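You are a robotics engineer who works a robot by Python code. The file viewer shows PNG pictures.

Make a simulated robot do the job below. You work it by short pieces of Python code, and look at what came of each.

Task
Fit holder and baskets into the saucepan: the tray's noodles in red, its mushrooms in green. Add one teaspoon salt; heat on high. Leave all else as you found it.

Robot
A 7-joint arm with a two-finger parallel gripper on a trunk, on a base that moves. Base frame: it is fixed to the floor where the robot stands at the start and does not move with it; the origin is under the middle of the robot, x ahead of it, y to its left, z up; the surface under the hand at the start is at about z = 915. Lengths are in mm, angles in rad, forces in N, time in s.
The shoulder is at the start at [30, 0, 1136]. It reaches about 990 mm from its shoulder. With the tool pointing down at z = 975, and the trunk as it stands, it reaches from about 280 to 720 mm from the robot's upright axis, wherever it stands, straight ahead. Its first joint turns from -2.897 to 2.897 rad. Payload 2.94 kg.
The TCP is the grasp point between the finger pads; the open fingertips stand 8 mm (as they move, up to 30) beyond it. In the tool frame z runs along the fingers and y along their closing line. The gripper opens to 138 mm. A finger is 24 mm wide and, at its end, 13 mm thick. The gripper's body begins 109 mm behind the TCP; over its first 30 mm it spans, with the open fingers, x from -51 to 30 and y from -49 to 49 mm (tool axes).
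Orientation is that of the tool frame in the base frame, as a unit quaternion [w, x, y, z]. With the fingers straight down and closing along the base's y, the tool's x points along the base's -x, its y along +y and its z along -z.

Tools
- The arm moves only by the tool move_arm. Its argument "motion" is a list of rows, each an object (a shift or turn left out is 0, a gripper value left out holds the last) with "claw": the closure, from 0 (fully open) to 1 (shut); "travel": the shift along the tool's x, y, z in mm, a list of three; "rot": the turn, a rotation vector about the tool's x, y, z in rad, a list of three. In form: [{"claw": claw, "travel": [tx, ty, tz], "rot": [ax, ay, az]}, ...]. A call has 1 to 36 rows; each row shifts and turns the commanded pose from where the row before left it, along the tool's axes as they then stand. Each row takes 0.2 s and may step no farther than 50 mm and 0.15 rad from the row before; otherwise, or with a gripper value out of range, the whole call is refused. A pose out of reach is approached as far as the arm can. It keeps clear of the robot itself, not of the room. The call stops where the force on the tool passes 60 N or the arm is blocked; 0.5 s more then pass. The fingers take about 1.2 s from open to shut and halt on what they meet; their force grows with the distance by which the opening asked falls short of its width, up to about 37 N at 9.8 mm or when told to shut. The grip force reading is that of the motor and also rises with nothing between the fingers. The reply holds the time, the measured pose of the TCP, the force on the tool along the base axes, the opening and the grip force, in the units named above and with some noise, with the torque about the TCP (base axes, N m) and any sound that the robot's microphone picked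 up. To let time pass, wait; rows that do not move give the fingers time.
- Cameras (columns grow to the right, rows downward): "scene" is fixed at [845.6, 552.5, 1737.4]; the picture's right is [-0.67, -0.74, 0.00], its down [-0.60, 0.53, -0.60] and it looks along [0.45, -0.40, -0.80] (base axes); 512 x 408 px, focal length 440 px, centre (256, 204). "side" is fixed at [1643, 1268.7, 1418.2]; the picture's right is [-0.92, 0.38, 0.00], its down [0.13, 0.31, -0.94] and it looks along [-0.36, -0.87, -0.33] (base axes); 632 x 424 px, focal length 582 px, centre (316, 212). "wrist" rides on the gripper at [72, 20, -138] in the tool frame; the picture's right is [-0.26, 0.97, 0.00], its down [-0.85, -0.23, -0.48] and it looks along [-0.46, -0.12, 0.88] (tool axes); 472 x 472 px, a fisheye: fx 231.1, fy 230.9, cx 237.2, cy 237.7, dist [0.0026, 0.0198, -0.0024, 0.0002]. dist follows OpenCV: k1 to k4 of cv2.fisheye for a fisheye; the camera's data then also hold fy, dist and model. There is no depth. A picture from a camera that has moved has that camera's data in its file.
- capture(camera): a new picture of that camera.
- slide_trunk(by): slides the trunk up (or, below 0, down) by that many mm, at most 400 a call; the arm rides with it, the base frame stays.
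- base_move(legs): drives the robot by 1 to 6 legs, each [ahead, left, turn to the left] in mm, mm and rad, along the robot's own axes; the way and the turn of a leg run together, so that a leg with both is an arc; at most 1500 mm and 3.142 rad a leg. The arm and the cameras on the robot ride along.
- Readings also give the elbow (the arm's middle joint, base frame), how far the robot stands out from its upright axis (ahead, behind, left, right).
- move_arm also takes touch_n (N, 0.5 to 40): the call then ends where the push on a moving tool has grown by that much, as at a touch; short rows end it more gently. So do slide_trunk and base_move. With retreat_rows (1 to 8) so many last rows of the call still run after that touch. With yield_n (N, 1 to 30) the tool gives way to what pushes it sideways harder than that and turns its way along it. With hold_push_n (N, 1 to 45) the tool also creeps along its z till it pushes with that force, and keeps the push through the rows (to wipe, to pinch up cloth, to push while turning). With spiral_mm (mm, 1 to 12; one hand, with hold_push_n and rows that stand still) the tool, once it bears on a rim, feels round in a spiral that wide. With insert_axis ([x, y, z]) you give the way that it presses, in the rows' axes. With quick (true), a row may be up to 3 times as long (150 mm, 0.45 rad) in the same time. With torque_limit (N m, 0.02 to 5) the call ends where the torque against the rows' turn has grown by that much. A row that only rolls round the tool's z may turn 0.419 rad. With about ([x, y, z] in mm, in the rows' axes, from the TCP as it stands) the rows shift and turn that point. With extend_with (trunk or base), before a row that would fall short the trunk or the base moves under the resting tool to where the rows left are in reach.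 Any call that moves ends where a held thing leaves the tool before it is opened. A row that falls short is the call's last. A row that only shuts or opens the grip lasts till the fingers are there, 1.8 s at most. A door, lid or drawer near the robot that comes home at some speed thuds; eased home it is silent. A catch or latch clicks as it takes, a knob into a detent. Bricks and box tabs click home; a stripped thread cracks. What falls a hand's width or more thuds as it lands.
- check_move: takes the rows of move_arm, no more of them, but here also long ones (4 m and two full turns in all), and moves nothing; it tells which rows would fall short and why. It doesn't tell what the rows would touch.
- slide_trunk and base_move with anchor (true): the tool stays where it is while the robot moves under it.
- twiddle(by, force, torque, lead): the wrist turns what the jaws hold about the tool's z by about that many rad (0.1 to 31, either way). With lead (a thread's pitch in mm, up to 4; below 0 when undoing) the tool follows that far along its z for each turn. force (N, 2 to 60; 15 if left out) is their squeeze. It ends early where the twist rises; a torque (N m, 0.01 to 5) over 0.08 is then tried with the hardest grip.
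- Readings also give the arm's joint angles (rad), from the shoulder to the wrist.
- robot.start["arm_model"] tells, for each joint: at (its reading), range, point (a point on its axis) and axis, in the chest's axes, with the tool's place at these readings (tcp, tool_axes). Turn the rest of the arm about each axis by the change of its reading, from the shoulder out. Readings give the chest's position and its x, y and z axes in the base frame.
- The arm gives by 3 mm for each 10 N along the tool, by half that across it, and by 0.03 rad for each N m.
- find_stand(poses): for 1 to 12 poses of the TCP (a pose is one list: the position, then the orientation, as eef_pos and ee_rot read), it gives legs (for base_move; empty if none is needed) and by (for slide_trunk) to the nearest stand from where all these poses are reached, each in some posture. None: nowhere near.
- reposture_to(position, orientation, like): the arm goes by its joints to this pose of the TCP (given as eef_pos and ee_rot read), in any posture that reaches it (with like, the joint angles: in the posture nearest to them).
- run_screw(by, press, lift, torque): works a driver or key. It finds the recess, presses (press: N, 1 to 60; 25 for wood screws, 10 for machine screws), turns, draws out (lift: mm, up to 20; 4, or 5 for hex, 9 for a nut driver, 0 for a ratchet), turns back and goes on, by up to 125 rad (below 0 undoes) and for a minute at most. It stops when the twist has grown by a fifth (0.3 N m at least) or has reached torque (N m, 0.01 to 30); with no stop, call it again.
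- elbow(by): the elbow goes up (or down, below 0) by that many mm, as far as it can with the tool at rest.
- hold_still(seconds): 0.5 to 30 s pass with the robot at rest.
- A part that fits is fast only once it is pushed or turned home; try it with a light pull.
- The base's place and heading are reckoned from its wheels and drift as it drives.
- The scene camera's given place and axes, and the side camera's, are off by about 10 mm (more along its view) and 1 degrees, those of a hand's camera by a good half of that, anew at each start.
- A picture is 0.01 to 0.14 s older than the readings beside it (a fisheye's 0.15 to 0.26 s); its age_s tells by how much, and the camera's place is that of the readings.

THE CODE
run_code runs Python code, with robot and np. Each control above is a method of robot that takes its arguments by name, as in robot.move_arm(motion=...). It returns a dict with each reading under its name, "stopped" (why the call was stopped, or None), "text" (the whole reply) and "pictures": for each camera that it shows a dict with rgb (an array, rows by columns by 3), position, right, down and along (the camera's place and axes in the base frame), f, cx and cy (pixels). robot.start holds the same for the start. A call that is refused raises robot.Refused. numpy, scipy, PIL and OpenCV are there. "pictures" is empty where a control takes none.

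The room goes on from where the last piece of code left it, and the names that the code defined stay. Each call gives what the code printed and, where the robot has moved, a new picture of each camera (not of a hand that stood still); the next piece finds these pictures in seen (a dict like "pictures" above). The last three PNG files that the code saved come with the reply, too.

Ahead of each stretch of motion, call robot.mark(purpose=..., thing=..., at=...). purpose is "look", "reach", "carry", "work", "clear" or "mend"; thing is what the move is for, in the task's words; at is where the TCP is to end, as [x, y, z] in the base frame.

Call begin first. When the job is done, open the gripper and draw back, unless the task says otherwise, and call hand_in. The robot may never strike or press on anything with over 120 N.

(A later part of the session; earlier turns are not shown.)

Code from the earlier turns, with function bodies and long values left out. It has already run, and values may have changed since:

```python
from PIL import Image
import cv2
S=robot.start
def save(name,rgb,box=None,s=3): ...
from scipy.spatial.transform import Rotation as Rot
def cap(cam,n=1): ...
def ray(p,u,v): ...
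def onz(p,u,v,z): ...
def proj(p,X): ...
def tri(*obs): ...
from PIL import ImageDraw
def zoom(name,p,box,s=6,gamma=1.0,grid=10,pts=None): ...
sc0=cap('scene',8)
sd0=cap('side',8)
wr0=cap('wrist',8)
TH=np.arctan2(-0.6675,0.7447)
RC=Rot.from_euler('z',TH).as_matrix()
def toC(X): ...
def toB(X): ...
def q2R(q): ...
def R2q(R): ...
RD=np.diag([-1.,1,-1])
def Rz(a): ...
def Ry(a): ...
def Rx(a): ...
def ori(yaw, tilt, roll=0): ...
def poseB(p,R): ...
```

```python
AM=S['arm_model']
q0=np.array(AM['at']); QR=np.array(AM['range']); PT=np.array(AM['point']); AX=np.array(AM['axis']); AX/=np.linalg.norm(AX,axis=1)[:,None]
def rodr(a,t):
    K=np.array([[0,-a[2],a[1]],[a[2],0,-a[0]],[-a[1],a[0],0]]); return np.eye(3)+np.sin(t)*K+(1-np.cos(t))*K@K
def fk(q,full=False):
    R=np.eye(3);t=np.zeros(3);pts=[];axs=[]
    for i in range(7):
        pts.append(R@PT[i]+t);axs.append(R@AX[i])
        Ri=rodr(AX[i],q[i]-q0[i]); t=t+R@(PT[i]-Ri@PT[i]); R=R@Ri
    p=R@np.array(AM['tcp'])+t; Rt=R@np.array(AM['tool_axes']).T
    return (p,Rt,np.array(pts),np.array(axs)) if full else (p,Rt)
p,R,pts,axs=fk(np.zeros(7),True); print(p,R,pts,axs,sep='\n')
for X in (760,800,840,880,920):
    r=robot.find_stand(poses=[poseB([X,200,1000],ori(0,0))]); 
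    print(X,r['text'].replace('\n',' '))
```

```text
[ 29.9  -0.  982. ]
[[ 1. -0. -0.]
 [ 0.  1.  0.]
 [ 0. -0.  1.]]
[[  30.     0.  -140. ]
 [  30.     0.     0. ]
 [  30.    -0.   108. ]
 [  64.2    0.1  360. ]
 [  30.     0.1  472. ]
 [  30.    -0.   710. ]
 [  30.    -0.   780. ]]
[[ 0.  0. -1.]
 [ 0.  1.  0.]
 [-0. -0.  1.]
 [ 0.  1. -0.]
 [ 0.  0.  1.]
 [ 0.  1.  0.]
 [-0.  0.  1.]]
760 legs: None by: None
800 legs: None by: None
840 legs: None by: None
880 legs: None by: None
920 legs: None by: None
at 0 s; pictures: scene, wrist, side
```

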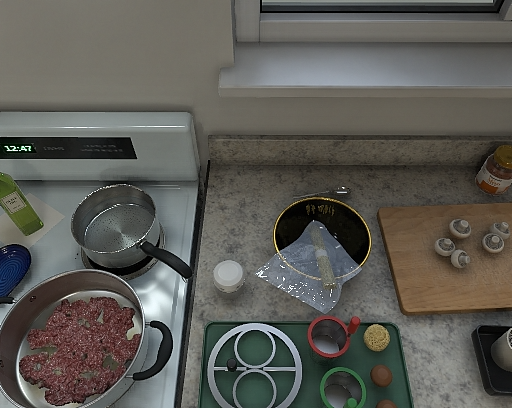

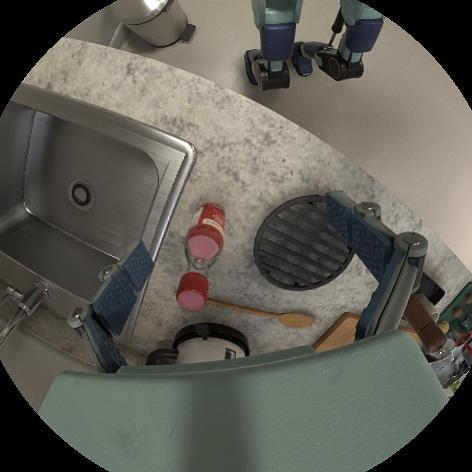

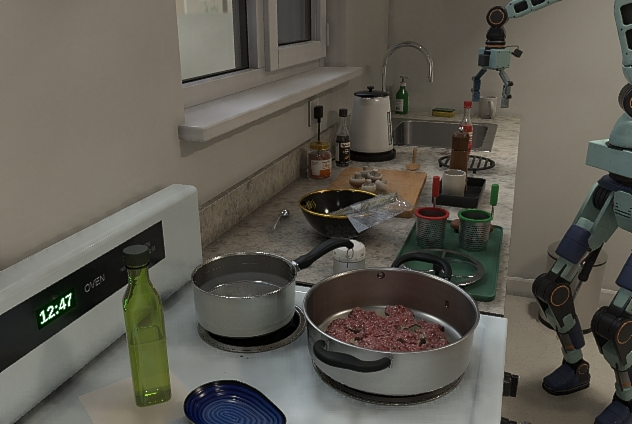

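```python
import time
t=time.time()
for n,ps in [('700',[poseB([700,400,1000],ori(0,0))]),('730',[poseB([730,200,1000],ori(0,0))]),('500',[poseB([500,1020,960],ori(0,0))]),('pan30',[poseB([774,1265,1060],ori(0,30))]),('pan45',[poseB([774,1265,1060],ori(0,45))]),
  ('spoon30',[poseB([900,850,925],ori(0,30))]),('spoon40',[poseB([900,850,925],ori(0,40))]),('spoon50',[poseB([900,850,925],ori(0,50))]),('spoon60',[poseB([900,850,925],ori(0,60))])]:
    r=robot.find_stand(poses=ps); print(n,r['text'].replace('\n',' '), [toC([l[0],l[1],0]) for l in (r['legs'] or [])])
print(time.time()-t)
```

```text
700 legs: [[300.0, 225.0, 0.0]] by: 0.0 [array([ 73.2, 367.8,   0. ])]
730 legs: [[150.0, 75.0, 0.0]] by: 0.0 [array([ 61.6, 156. ,   0. ])]
500 legs: [[450.0, 375.0, 0.0]] by: 0.0 [array([ 84.8, 579.6,   0. ])]
pan30 legs: [[750.0, 750.0, 0.0]] by: 0.0 [array([  57.9, 1059.1,    0. ])]
pan45 legs: [[750.0, 750.0, 0.0]] by: 0.0 [array([  57.9, 1059.1,    0. ])]
spoon30 legs: None by: None []
spoon40 legs: [[450.0, 375.0, 0.0]] by: 0.0 [array([ 84.8, 579.6,   0. ])]
spoon50 legs: [[450.0, 375.0, 0.0]] by: 0.0 [array([ 84.8, 579.6,   0. ])]
spoon60 legs: [[450.0, 375.0, 0.0]] by: 0.0 [array([ 84.8, 579.6,   0. ])]
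7.0881266593933105
at 0 s; pictures: scene, wrist, side
```

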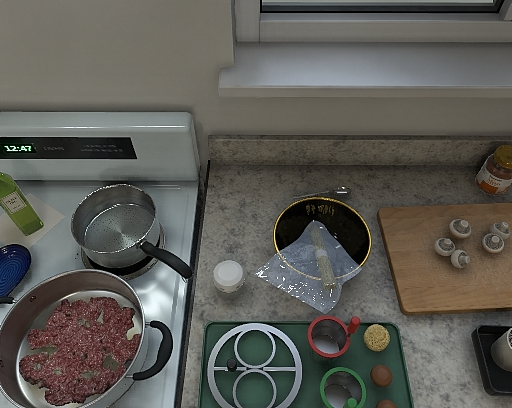

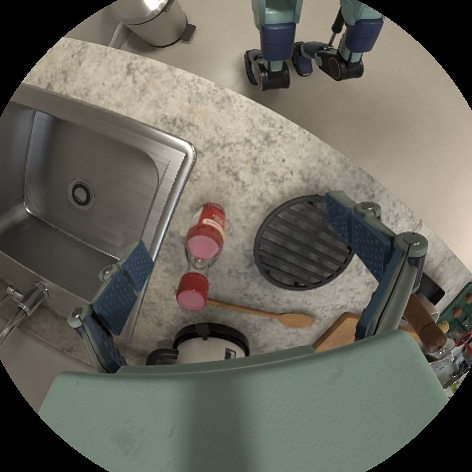

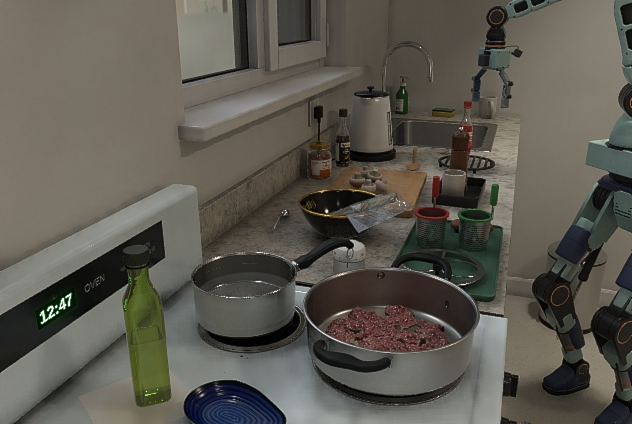

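```python
def brief(r):
    p=toC(r['eef_pos']); R=RC.T@q2R(r['ee_rot']); b=r['robot x, y, heading']
    print('t',r['clock'],'stopped',r['stopped'],'| tcpC',p,'z',np.round(R[:,2],3).tolist(),'y',np.round(R[:,1],3).tolist())
    print('  F',toC(r['force']),'M',np.round(toC(r['moment']),2).tolist(),'w',r['width'],'gf',r['grasp_force'],'q',r['joint angles'])
    print('  baseC',toC([b[0],b[1],0])[:2],'head',round(np.degrees(b[2]-TH),1),'chestz',r['chest position'][2],'elbowC',toC(r['elbow']),'out',r['stands out'])
    known=('clock','eef_pos','ee_rot','force:','moment','width','grasp_force','joint angles','elbow','trunk travel','robot x','stands out','chest')
    for l in r['text'].split('\n'):
        if not l.startswith(known): print('  >>',l)
def leg_to(r,XY,head_deg):
    b=r['robot x, y, heading']; tgt=toB([XY[0],XY[1],0])[:2]
    d=tgt-np.array(b[:2]); c,s=np.cos(b[2]),np.sin(b[2]); d=np.array([c*d[0]+s*d[1],-s*d[0]+c*d[1]])
    w=np.radians(head_deg)+TH-b[2]
    if abs(w)>1e-3:
        V=np.array([[np.sin(w),-(1-np.cos(w))],[1-np.cos(w),np.sin(w)]])/w; d=np.linalg.solve(V,d)
    return [float(d[0]),float(d[1]),float(w)]
def mark(purpose,thing,pC): robot.mark(purpose=purpose,thing=thing,at=[float(x) for x in toB(pC)])
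mark('reach','holder',[500,1020,950])
r=robot.slide_trunk(by=80); brief(r)
lg=leg_to(r,(30,720),0); print(lg)
r=robot.base_move(legs=[lg]); brief(r)
w1=cap('wrist',6); sc1=cap('scene',4); sd1=cap('side',4); r1=r
zoom('a.png',w1,(0,0,472,472),3,0.8,grid=20)
```

```text
t 1.5 stopped None | tcpC [ 462.7  -10.1 1181.8] z [0.0, 0.0, -1.0] y [-0.666, 0.746, 0.0]
  F [-0.3 -0.8  0.4] M [0.03, -0.0, 0.0] w 138.0 gf 0.1 q [0.703, 0.208, -0.112, 1.773, 0.024, 1.162, -0.824]
  baseC [ 2.1 -1.1] head 41.7 chestz 1216.3 elbowC [ 130.5   18.6 1561.8] out [389.0, 283.0, 283.0, 410.0]
[289.09659217820507, 678.8249270269198, -0.7277860436621176]
t 8.0 stopped None | tcpC [ 368.   415.7 1182.3] z [0.0, 0.0, -1.0] y [-0.024, 1.0, 0.0]
  F [-0.2  0.4 -0.4] M [-0.0, -0.03, 0.0] w 138.0 gf 0.1 q [0.703, 0.208, -0.112, 1.773, 0.024, 1.162, -0.822]
  baseC [ 22.1 725. ] head 1.5 chestz 1215.9 elbowC [ 134.4  656.  1560. ] out [389.0, 283.0, 283.0, 411.0]
at 8 s; pictures: scene, wrist, side, a.png
```

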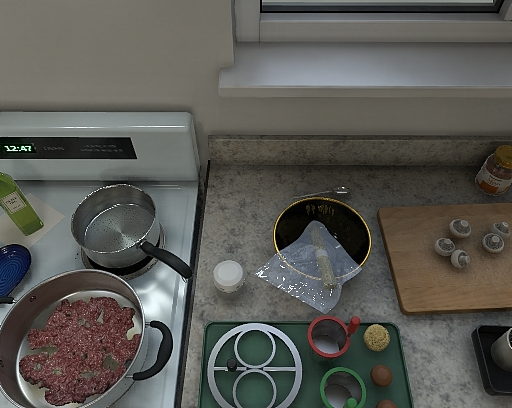

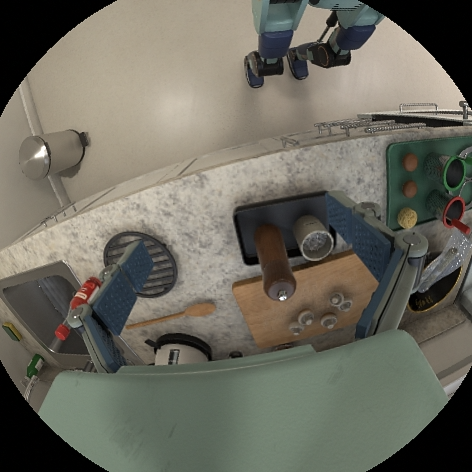

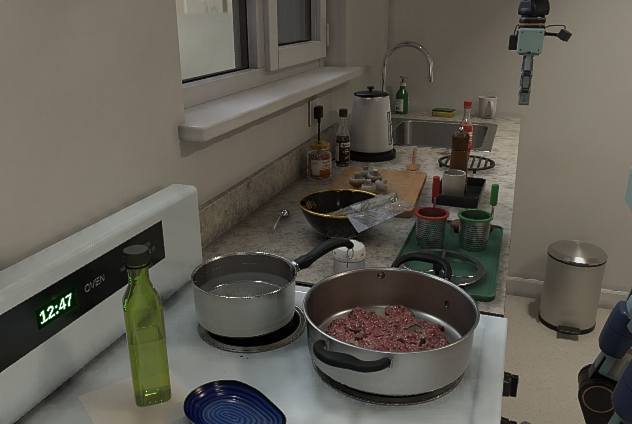

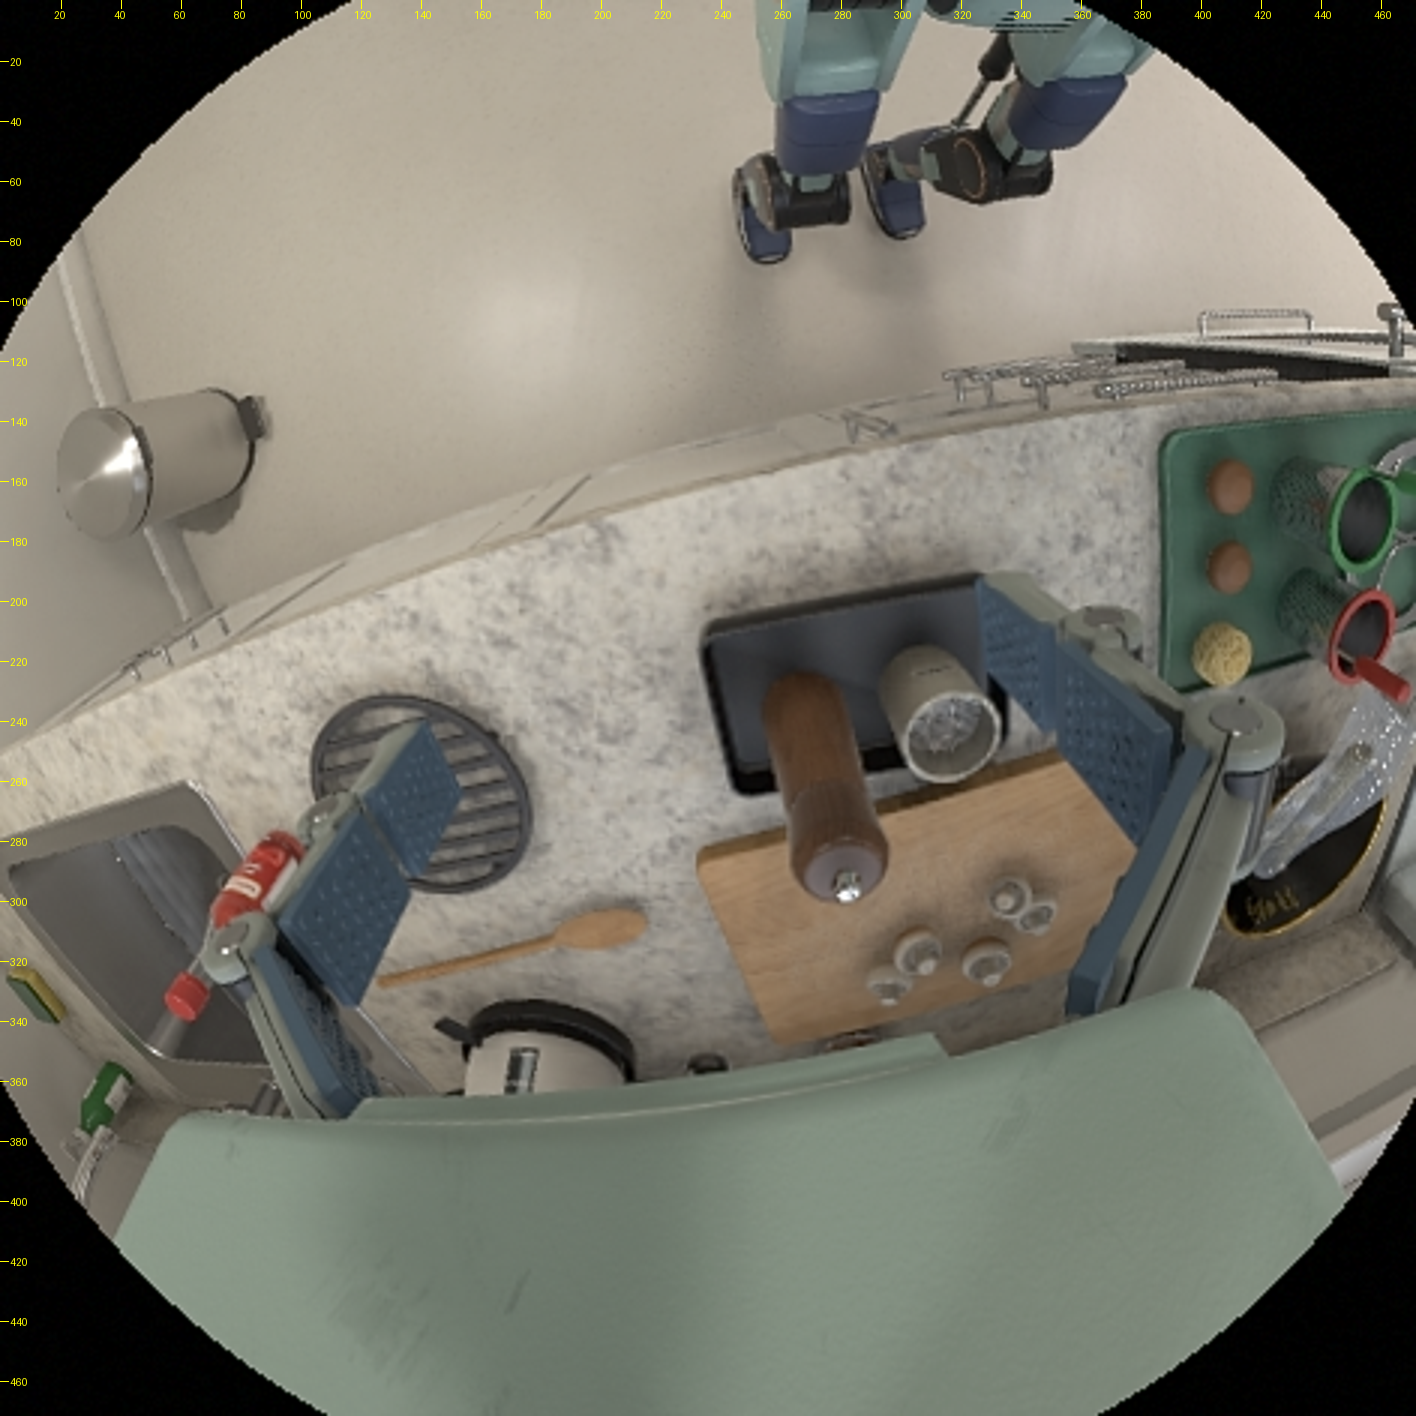

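```python
w1=cap('wrist',16)
zoom('a.png',w1,(280,200,350,270),16,0.8)
zoom('b.png',w1,(230,30,472,150),6,0.8)
zoom('c.png',sd1,(470,280,632,424),7,0.7)
for n,uv in [('drawerhandle top',(380,129)),('low drawer handle',(320,124)),('ovenhandle end',(463,103)),('ovendrawer handle',(402,104)),('oven drawer corner',(359,114)),('rknee',(270,75)),('lknee',(335,66)),('rtoe',(256,87)),('edge',(400,134))]:
    print(n,[toC(onz(w1,*uv,z)).round().tolist() for z in (20,200,430,750,830,915)])
print(toC(w1['position']))
for X in (780,800,820,840,860,880,900):
    r=robot.find_stand(poses=[poseB([X,850,950],ori(0,0))]); 
    print(X,r['text'].replace('\n',' '))
```

```text
drawerhandle top [[454.0, 1284.0, 20.0], [432.0, 1166.0, 200.0], [404.0, 1016.0, 430.0], [364.0, 807.0, 750.0], [355.0, 754.0, 830.0], [344.0, 699.0, 915.0]]
low drawer handle [[384.0, 887.0, 20.0], [372.0, 824.0, 200.0], [356.0, 744.0, 430.0], [334.0, 632.0, 750.0], [328.0, 605.0, 830.0], [323.0, 575.0, 915.0]]
ovenhandle end [[289.0, 2109.0, 20.0], [290.0, 1877.0, 200.0], [291.0, 1581.0, 430.0], [292.0, 1168.0, 750.0], [292.0, 1065.0, 830.0], [293.0, 956.0, 915.0]]
ovendrawer handle [[305.0, 1479.0, 20.0], [303.0, 1334.0, 200.0], [301.0, 1149.0, 430.0], [299.0, 892.0, 750.0], [298.0, 828.0, 830.0], [298.0, 759.0, 915.0]]
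oven drawer corner [[352.0, 1145.0, 20.0], [344.0, 1047.0, 200.0], [334.0, 921.0, 430.0], [320.0, 746.0, 750.0], [316.0, 702.0, 830.0], [312.0, 655.0, 915.0]]
rknee [[68.0, 666.0, 20.0], [99.0, 634.0, 200.0], [139.0, 593.0, 430.0], [195.0, 536.0, 750.0], [209.0, 521.0, 830.0], [224.0, 506.0, 915.0]]
lknee [[59.0, 1045.0, 20.0], [91.0, 960.0, 200.0], [133.0, 852.0, 430.0], [191.0, 702.0, 750.0], [206.0, 664.0, 830.0], [221.0, 624.0, 915.0]]
rtoe [[120.0, 577.0, 20.0], [145.0, 557.0, 200.0], [175.0, 532.0, 430.0], [218.0, 497.0, 750.0], [229.0, 488.0, 830.0], [240.0, 478.0, 915.0]]
edge [[496.0, 1442.0, 20.0], [468.0, 1302.0, 200.0], [433.0, 1124.0, 430.0], [383.0, 876.0, 750.0], [371.0, 814.0, 830.0], [357.0, 748.0, 915.0]]
[ 294.6  433.7 1319.9]
780 legs: None by: None
800 legs: None by: None
820 legs: None by: None
840 legs: None by: None
860 legs: None by: None
880 legs: None by: None
900 legs: None by: None
at 8 s; pictures: scene, wrist, side, a.png, b.png, c.png
```

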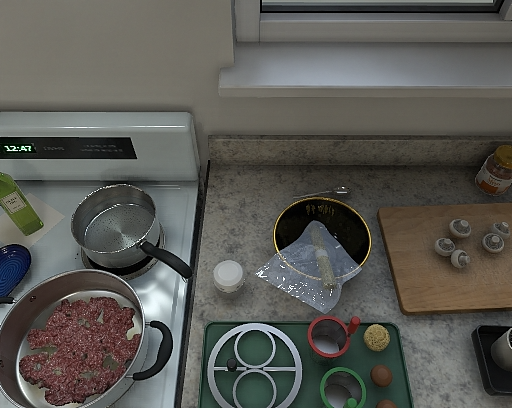

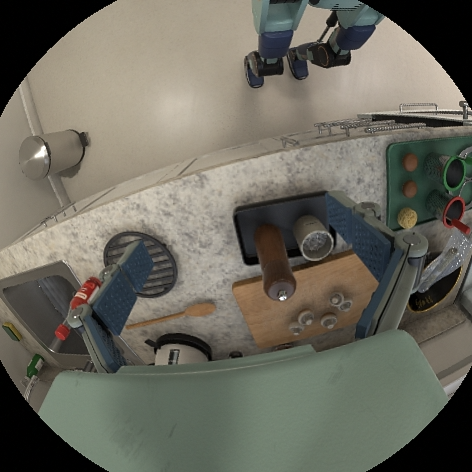

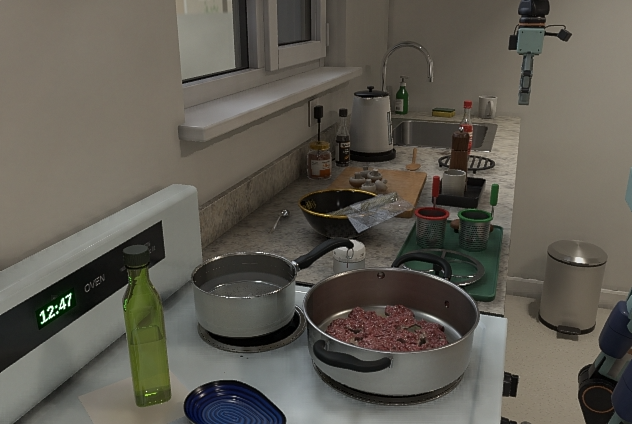

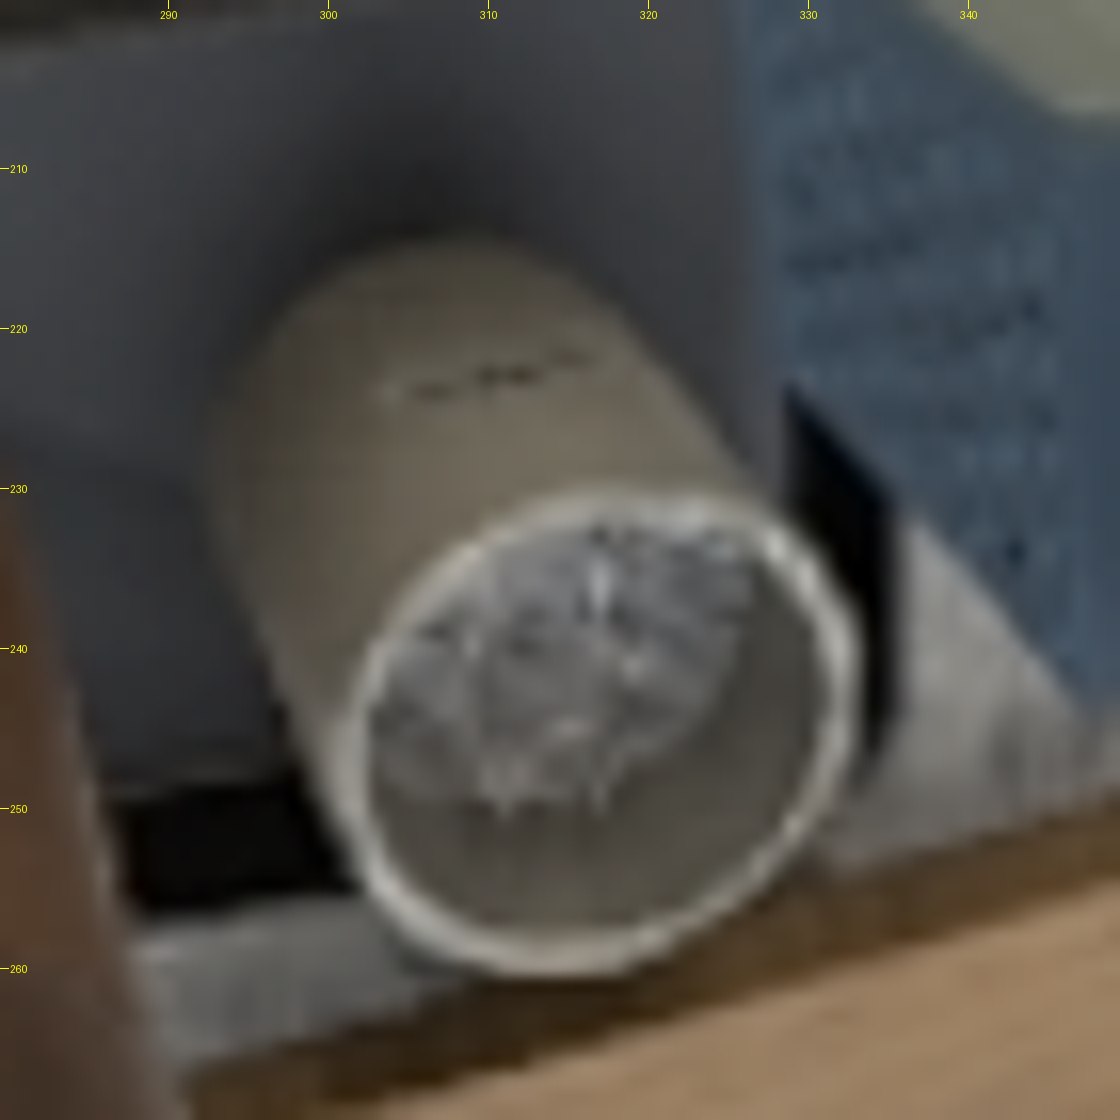

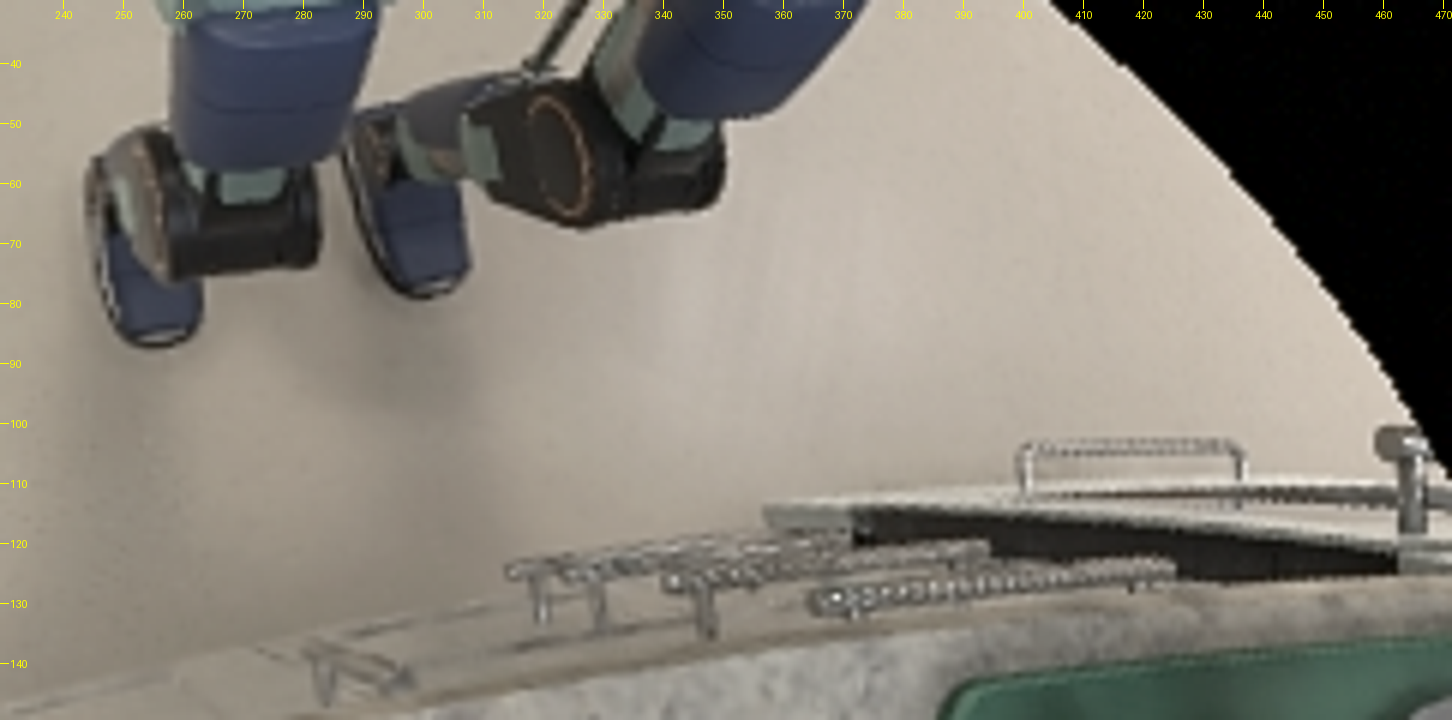

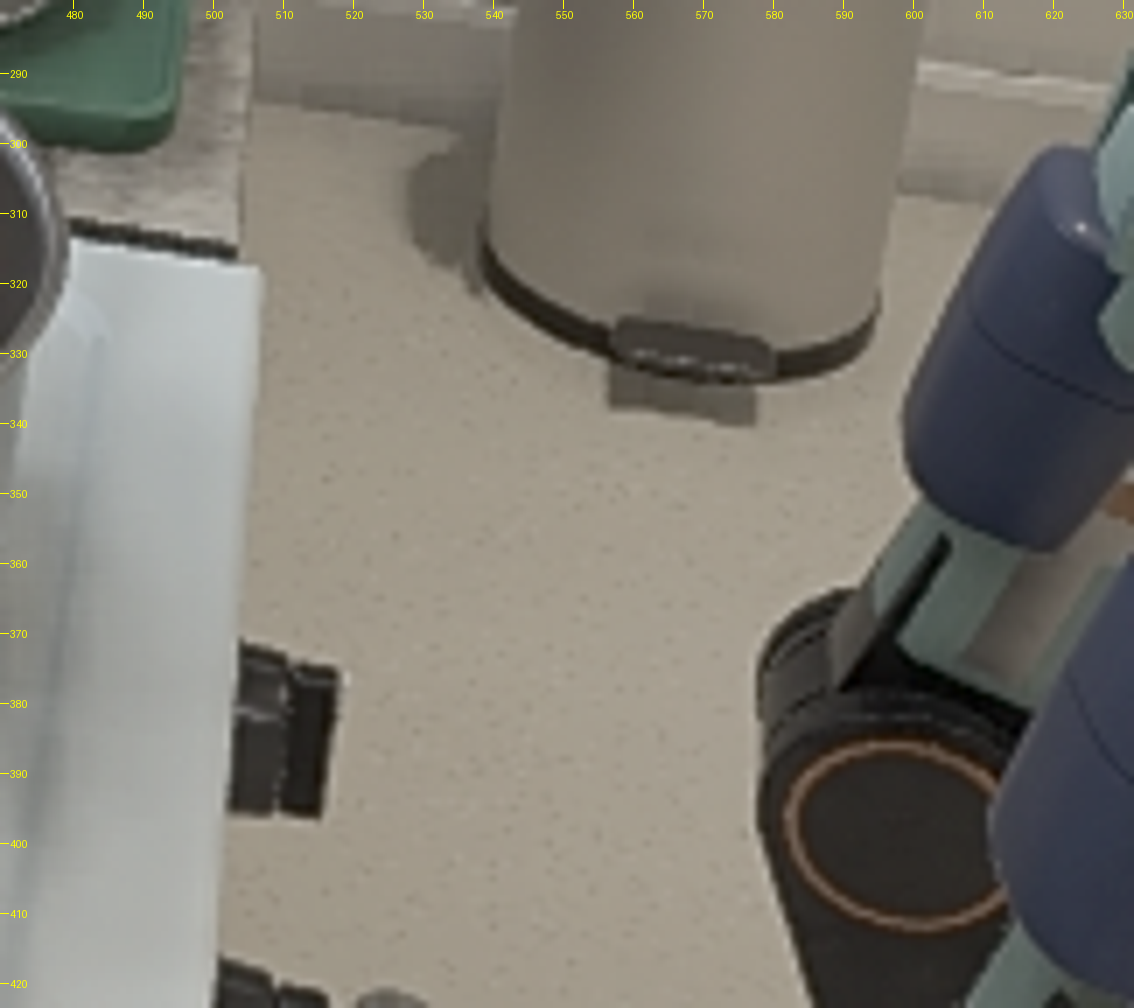

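```python
b=r1['robot x, y, heading']
def stand_of(r):
    if not r['legs']: return None
    l=r['legs'][0]; c,s=np.cos(b[2]),np.sin(b[2]); return toC([b[0]+c*l[0]-s*l[1],b[1]+s*l[0]+c*l[1],0])
for X,Y in ((700,850),(720,850),(740,850),(760,850),(770,850),(760,500),(790,500),(820,500),(760,1000),(760,1100),(760,1300)):
    r=robot.find_stand(poses=[poseB([X,Y,950],ori(0,0))]); 
    print(X,Y,r['text'].replace('\n',' '),stand_of(r))
```

```text
700 850 legs: [] by: 0.0 None
720 850 legs: [[0.0, 75.0, 0.0]] by: 0.0 [ 20.1 800.    0. ]
740 850 legs: None by: None None
760 850 legs: None by: None None
770 850 legs: None by: None None
760 500 legs: None by: None None
790 500 legs: None by: None None
820 500 legs: None by: None None
760 1000 legs: None by: None None
760 1100 legs: None by: None None
760 1300 legs: None by: None None
at 8 s; pictures: scene, wrist, side
```

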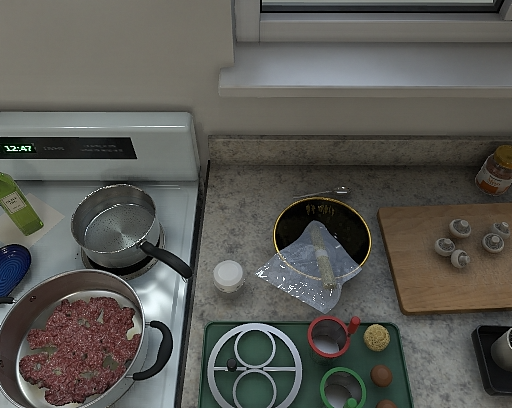

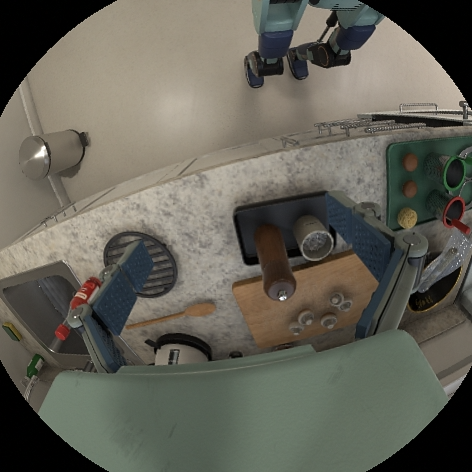

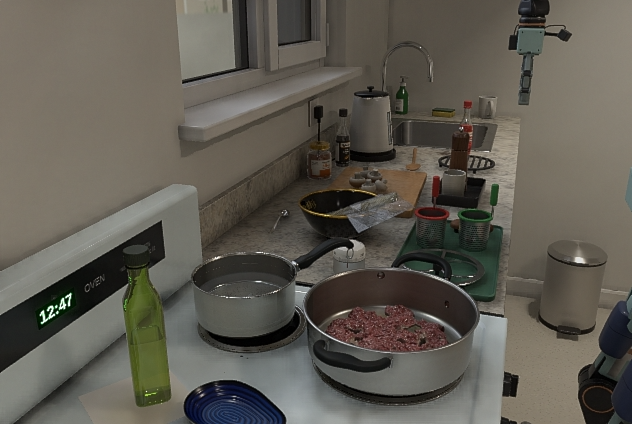

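```python
lg=leg_to(r1,(50,940),1.5); lg[2]=0.0; print(lg)
r=robot.base_move(legs=[lg]); brief(r); r2=r
w2=cap('wrist',10); sc2=cap('scene',4); sd2=cap('side',4)
zoom('a.png',w2,(0,0,472,472),3,0.8,grid=20)
```

```text
[33.605899545880575, 214.16649264552913, 0.0]
t 10.5 stopped None | tcpC [ 393.1  629.2 1181.9] z [0.002, 0.001, -1.0] y [-0.03, 1.0, 0.001]
  F [-0.4 -0.2 -0.2] M [0.03, -0.02, -0.03] w 138.0 gf 0.0 q [0.703, 0.208, -0.112, 1.773, 0.024, 1.162, -0.822]
  baseC [ 45.8 936.7] head 1.7 chestz 1216.5 elbowC [ 157.8  869.4 1561.4] out [389.0, 283.0, 283.0, 411.0]
at 11 s; pictures: scene, wrist, side, a.png
```

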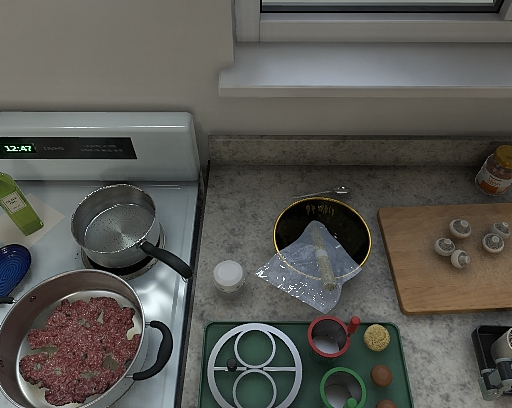

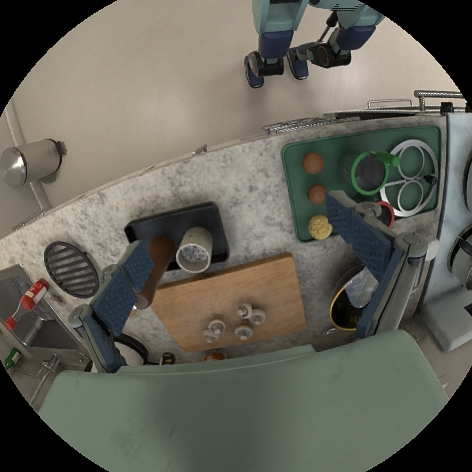

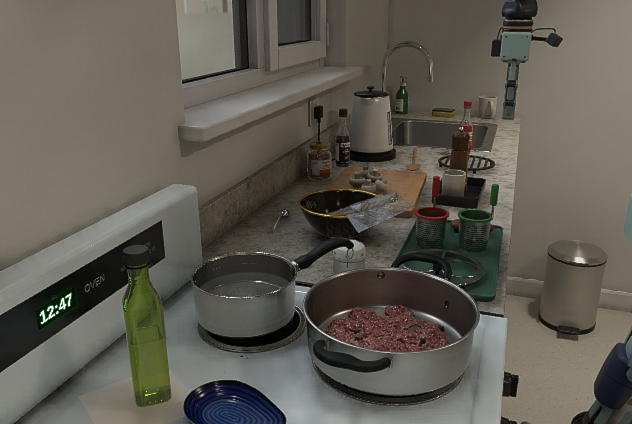

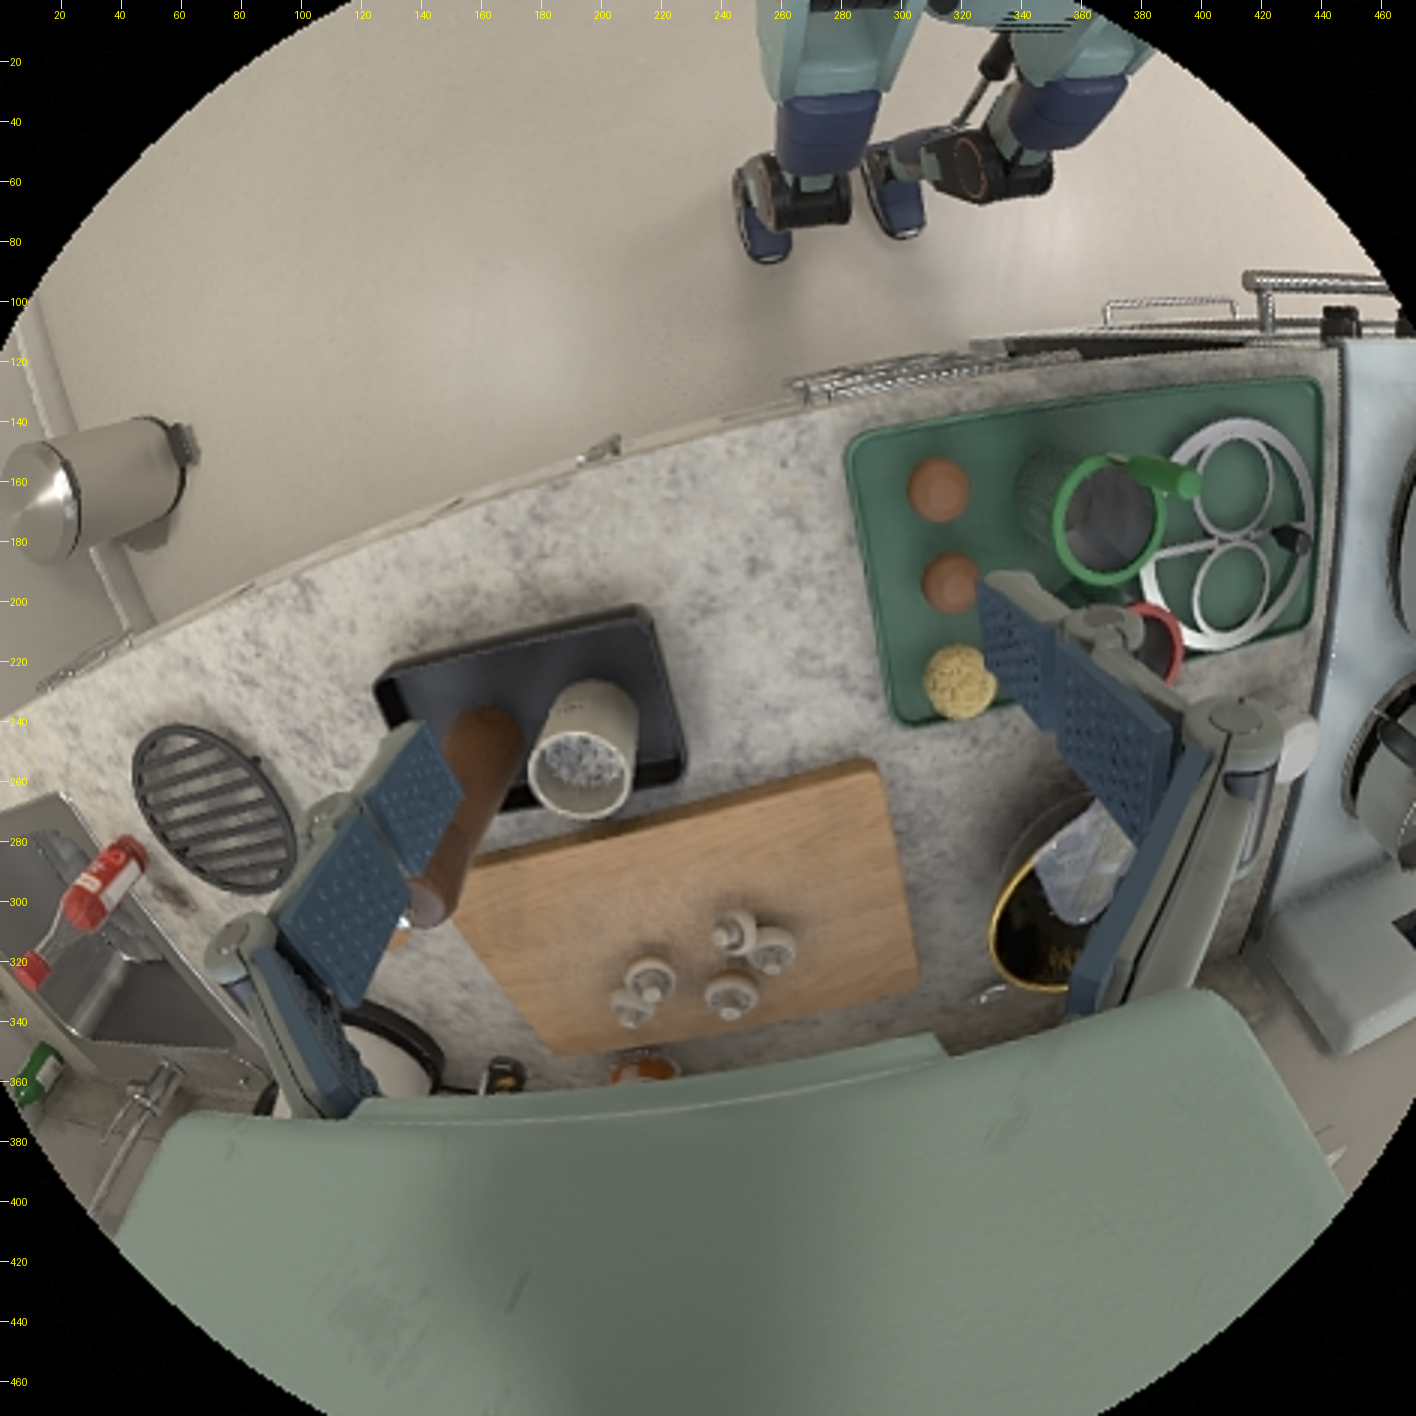

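```python
from scipy.interpolate import PchipInterpolator
from scipy.spatial.transform import Slerp
def state(n=6):
    ps=[];qs=[];Fs=[];Ms=[]
    for i in range(n):
        r=robot.capture(camera='wrist')
        if 'eef_pos' not in r: r=LAST
        ps.append(r['eef_pos']);qs.append(q2R(r['ee_rot']))
    return toC(np.mean(ps,0)),RC.T@Rot.from_matrix(np.array(qs)).mean().as_matrix()
LAST=r2; CLAW=0.0
def plan(wps,v=44,w=0.13,acc=3.0,start=None,rad=60,endslow=None):
    """wps: list of (pos,R,claw). corners rounded. returns list of (pos,R,claw)"""
    p0,R0=start if start is not None else state()
    P=[np.array(p0,float)];Rs=[R0];C=[CLAW]
    for p,R,c in wps:
        P.append(np.array(p,float) if p is not None else P[-1]);Rs.append(R if R is not None else Rs[-1]);C.append(c if c is not None else C[-1])
    P=np.array(P)
    d=[max(np.linalg.norm(P[i+1]-P[i])/v,Rot.from_matrix(Rs[i].T@Rs[i+1]).magnitude()/w,1e-3) for i in range(len(P)-1)]
    s=np.r_[0,np.cumsum(d)]
    sl=Slerp(s,Rot.from_matrix(np.array(Rs)))
    lin=lambda t:np.array([np.interp(t,s,P[:,k]) for k in range(3)])
    def pos(t):
        for i in range(1,len(P)-1):
            h=min(rad/v,d[i-1]/2,d[i]/2)
            if abs(t-s[i])<h:
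                u=(t-s[i]+h)/(2*h); return (1-u)**2*lin(s[i]-h)+2*u*(1-u)*P[i]+u*u*lin(s[i]+h)
        return lin(t)
    L=s[-1]; dec=endslow or acc
    n=1
    while True:
        k=np.arange(n); sp=np.minimum(1,np.minimum((k+1)/acc,(n-k)/dec))
        if sp.sum()>=L: break
        n+=1
    ts=np.minimum(np.cumsum(sp)*L/sp.sum(),L)
    return [(P[0],R0,CLAW)]+[(pos(t),sl(t).as_matrix(),float(np.interp(t,s,C))) for t in ts]
def rows_of(path):
    rows=[]
    for (p,R,_),(p2,R2,c) in zip(path[:-1],path[1:]):
        rows.append({'claw':round(float(np.clip(c,0,1)),4),'travel':[float(x) for x in R.T@(p2-p)],'rot':[float(x) for x in Rot.from_matrix(R.T@R2).as_rotvec()]})
    return rows
def run(path,check=True,quiet=False,**kw):
    global LAST,CLAW
    rows=rows_of(path); assert len(rows)<=36,len(rows)
    if check:
        c=robot.check_move(motion=rows)
        if check=='only': print(len(rows),c['text']); return c
        if 'short' in c['text'] and 'no row' not in c['text'].lower() and 'none' not in c['text'].lower() and '[]' not in c['text']:
            print('CHECK:',c['text']); raise RuntimeError('would fall short')
    r=robot.move_arm(motion=rows,**kw); LAST=r; CLAW=rows[-1]['claw']
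    if not quiet: print(len(rows),'rows'); brief(r)
    return r
def go(wps,check=True,v=44,w=0.13,acc=3.0,rad=60,endslow=None,**kw):
    return run(plan(wps,v,w,acc,rad=rad,endslow=endslow),check,**kw)
VIEWS={}
def snap(name,n=8):
    w=cap('wrist',n); p,R=state()
    VIEWS[name]=dict(w=w,p=p,R=R,sc=cap('scene',4),sd=cap('side',4),width=LAST['width'],base=LAST['robot x, y, heading'])
    return VIEWS[name]
print(robot.capture(camera='wrist').keys())
V=snap('v2'); print(V['p'])
c=go([((440,830,1165),ori(22,15),0.25)],check='only'); print(c.keys())
```

```text
dict_keys(['stopped', 'text', 'taken', 'pictures'])
[ 393.1  629.2 1181.9]
7 every row is in reach
dict_keys(['stopped', 'text', 'every row is in reach', 'pictures'])
at 11 s; pictures: scene, wrist, side
```

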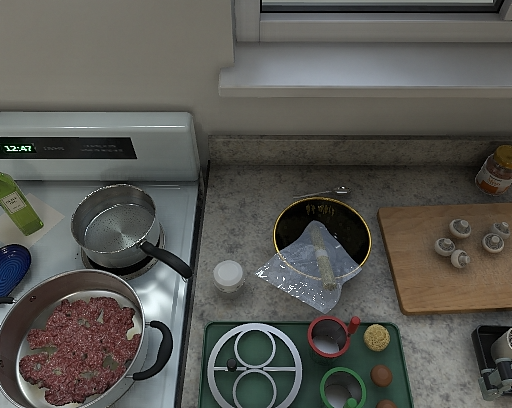

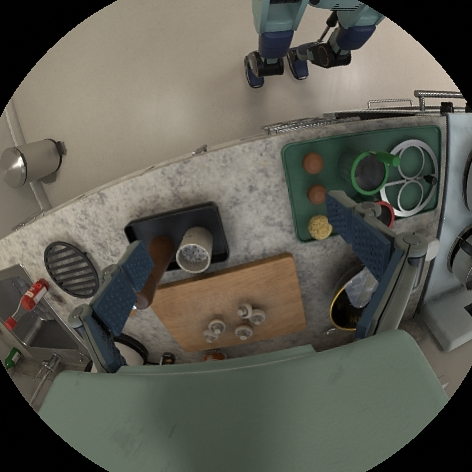

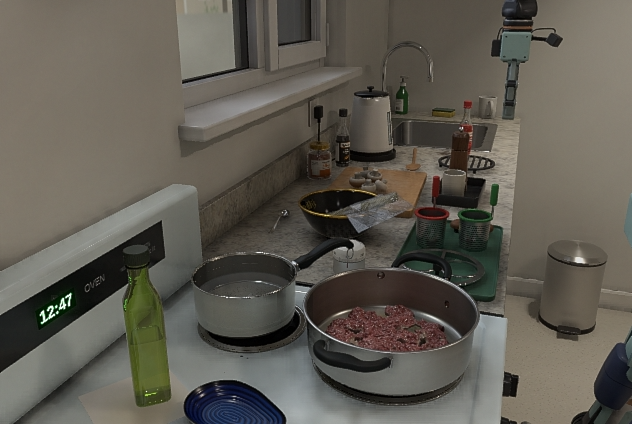

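```python
def state():
    return toC(LAST['eef_pos']),RC.T@q2R(LAST['ee_rot'])
def run(path,check=True,quiet=False,**kw):
    global LAST,CLAW
    rows=rows_of(path); assert len(rows)<=36,len(rows)
    if check:
        c=robot.check_move(motion=rows)
        if check=='only': print(len(rows),c['text']); return c
        if 'every row is in reach' not in c['text']:
            print('CHECK:',c['text']); raise RuntimeError('would fall short')
    r=robot.move_arm(motion=rows,**kw); LAST=r; CLAW=rows[-1]['claw']
    if not quiet: print(len(rows),'rows'); brief(r)
    return r
for i in range(3):
    p=robot.capture(camera='wrist')['pictures']['wrist']; print(p['position'].tolist(),p['along'].tolist())
mark('reach','holder',[504,1020,965])
go([((450,830,1165),ori(22,15),0.25)])
V=snap('v3'); zoom('a.png',V['w'],(0,0,472,400),3,0.8,grid=20)
```

```text
[669.6, 268.2, 1319.9] [0.2693, -0.3914, -0.8799]
[669.6, 268.2, 1319.9] [0.2693, -0.3914, -0.8799]
[669.6, 268.2, 1319.9] [0.2693, -0.3914, -0.8799]
7 rows
t 12.4 stopped None | tcpC [ 450.5  830.4 1164.3] z [0.242, 0.095, -0.966] y [-0.372, 0.928, -0.002]
  F [ 0.1  1.1 -0.1] M [-0.01, 0.04, -0.02] w 103.3 gf 0.2 q [0.506, -0.047, 0.07, 2.154, 0.243, 0.862, -0.934]
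  baseC [ 45.8 937. ] head 1.7 chestz 1216.5 elbowC [  93.6  932.8 1579.3] out [439.0, 283.0, 283.0, 283.0]
  >> joints allow a turn about the tool's z of: [3.84, -2.094]
at 12 s; pictures: scene, wrist, side, a.png
```

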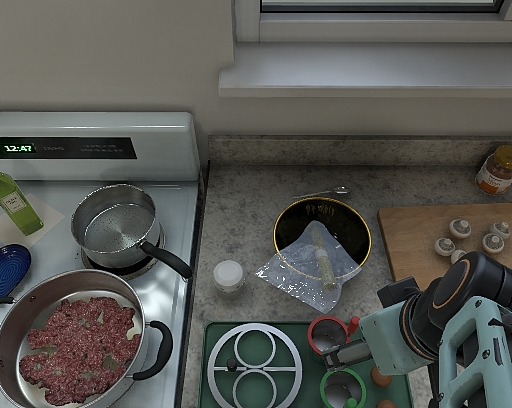

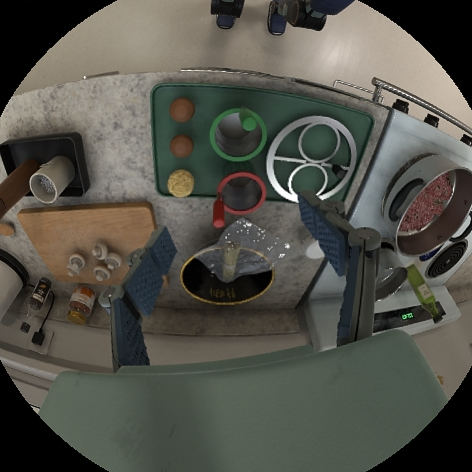

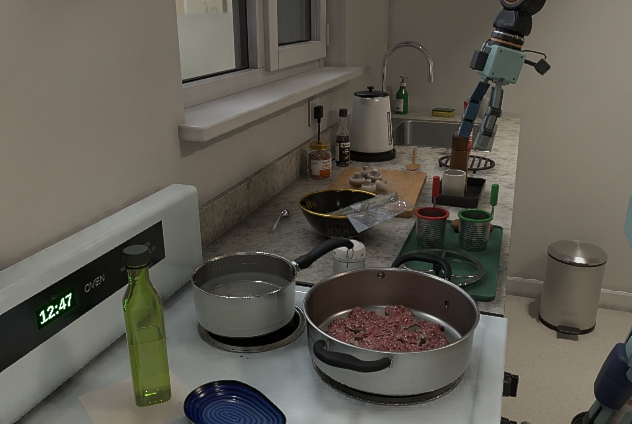

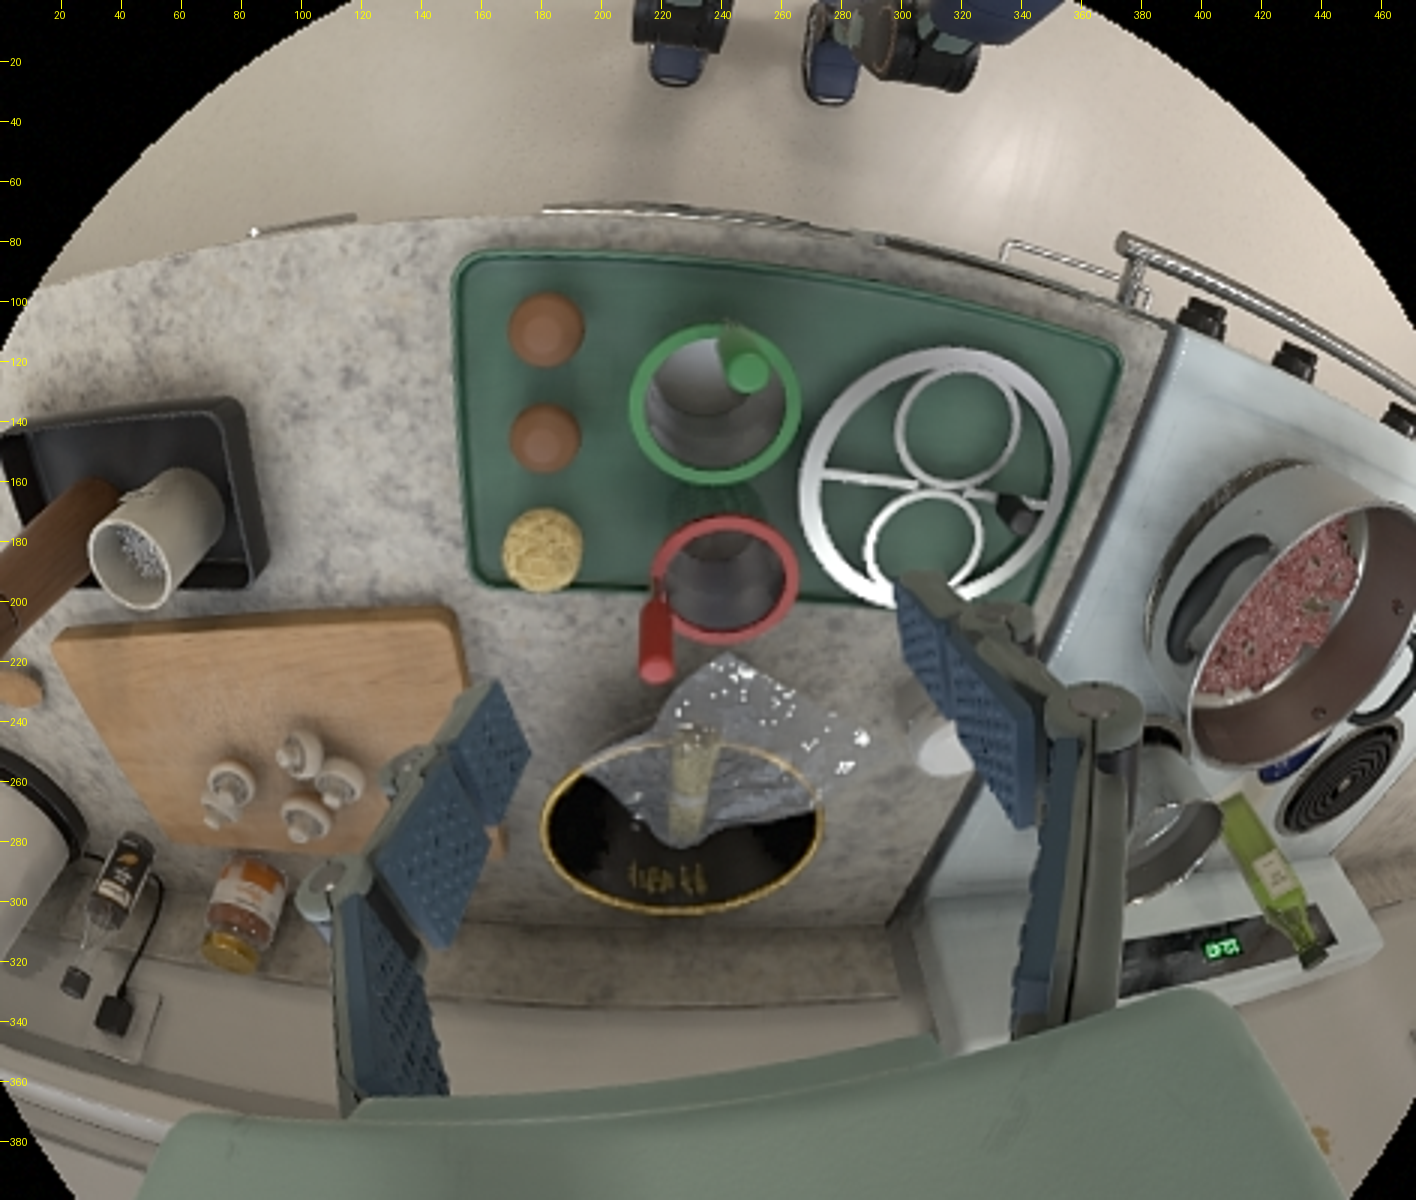

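```python
w2=VIEWS['v2']['w'];w3=VIEWS['v3']['w']
X,e=tri((w2,433.5,180.5),(w3,341,172)); print(toC(X),e)
X,e=tri((w2,396,160.5),(w3,249,123.5)); print('green top',toC(X),e)
kn=np.array([500,1022,965.])
Rg=ori(45,30)
go([(kn-Rg[:,2]*115,Rg,0.6)])
V=snap('v4'); zoom('a.png',V['w'],(0,0,472,400),3,0.8,grid=20)
```

```text
[ 481.2 1033.6  945.2] [1.0, 1.0]
green top [ 397.6  844.7 1054.2] [2.1, 2.1]
7 rows
t 14.2 stopped None | tcpC [ 458.6  980.5 1064.8] z [0.352, 0.351, -0.868] y [-0.705, 0.709, 0.001]
  F [-0.4 -0.3  0.5] M [-0.01, 0.01, -0.01] w 55.5 gf 0.1 q [0.377, 0.096, 0.175, 2.454, 0.997, 0.485, -1.836]
  baseC [ 45.8 937. ] head 1.7 chestz 1217.1 elbowC [ 143.3  922.6 1571.7] out [459.0, 283.0, 283.0, 283.0]
  >> joints allow a turn about the tool's z of: [4.887, -1.222]
at 14 s; pictures: scene, wrist, side, a.png
```

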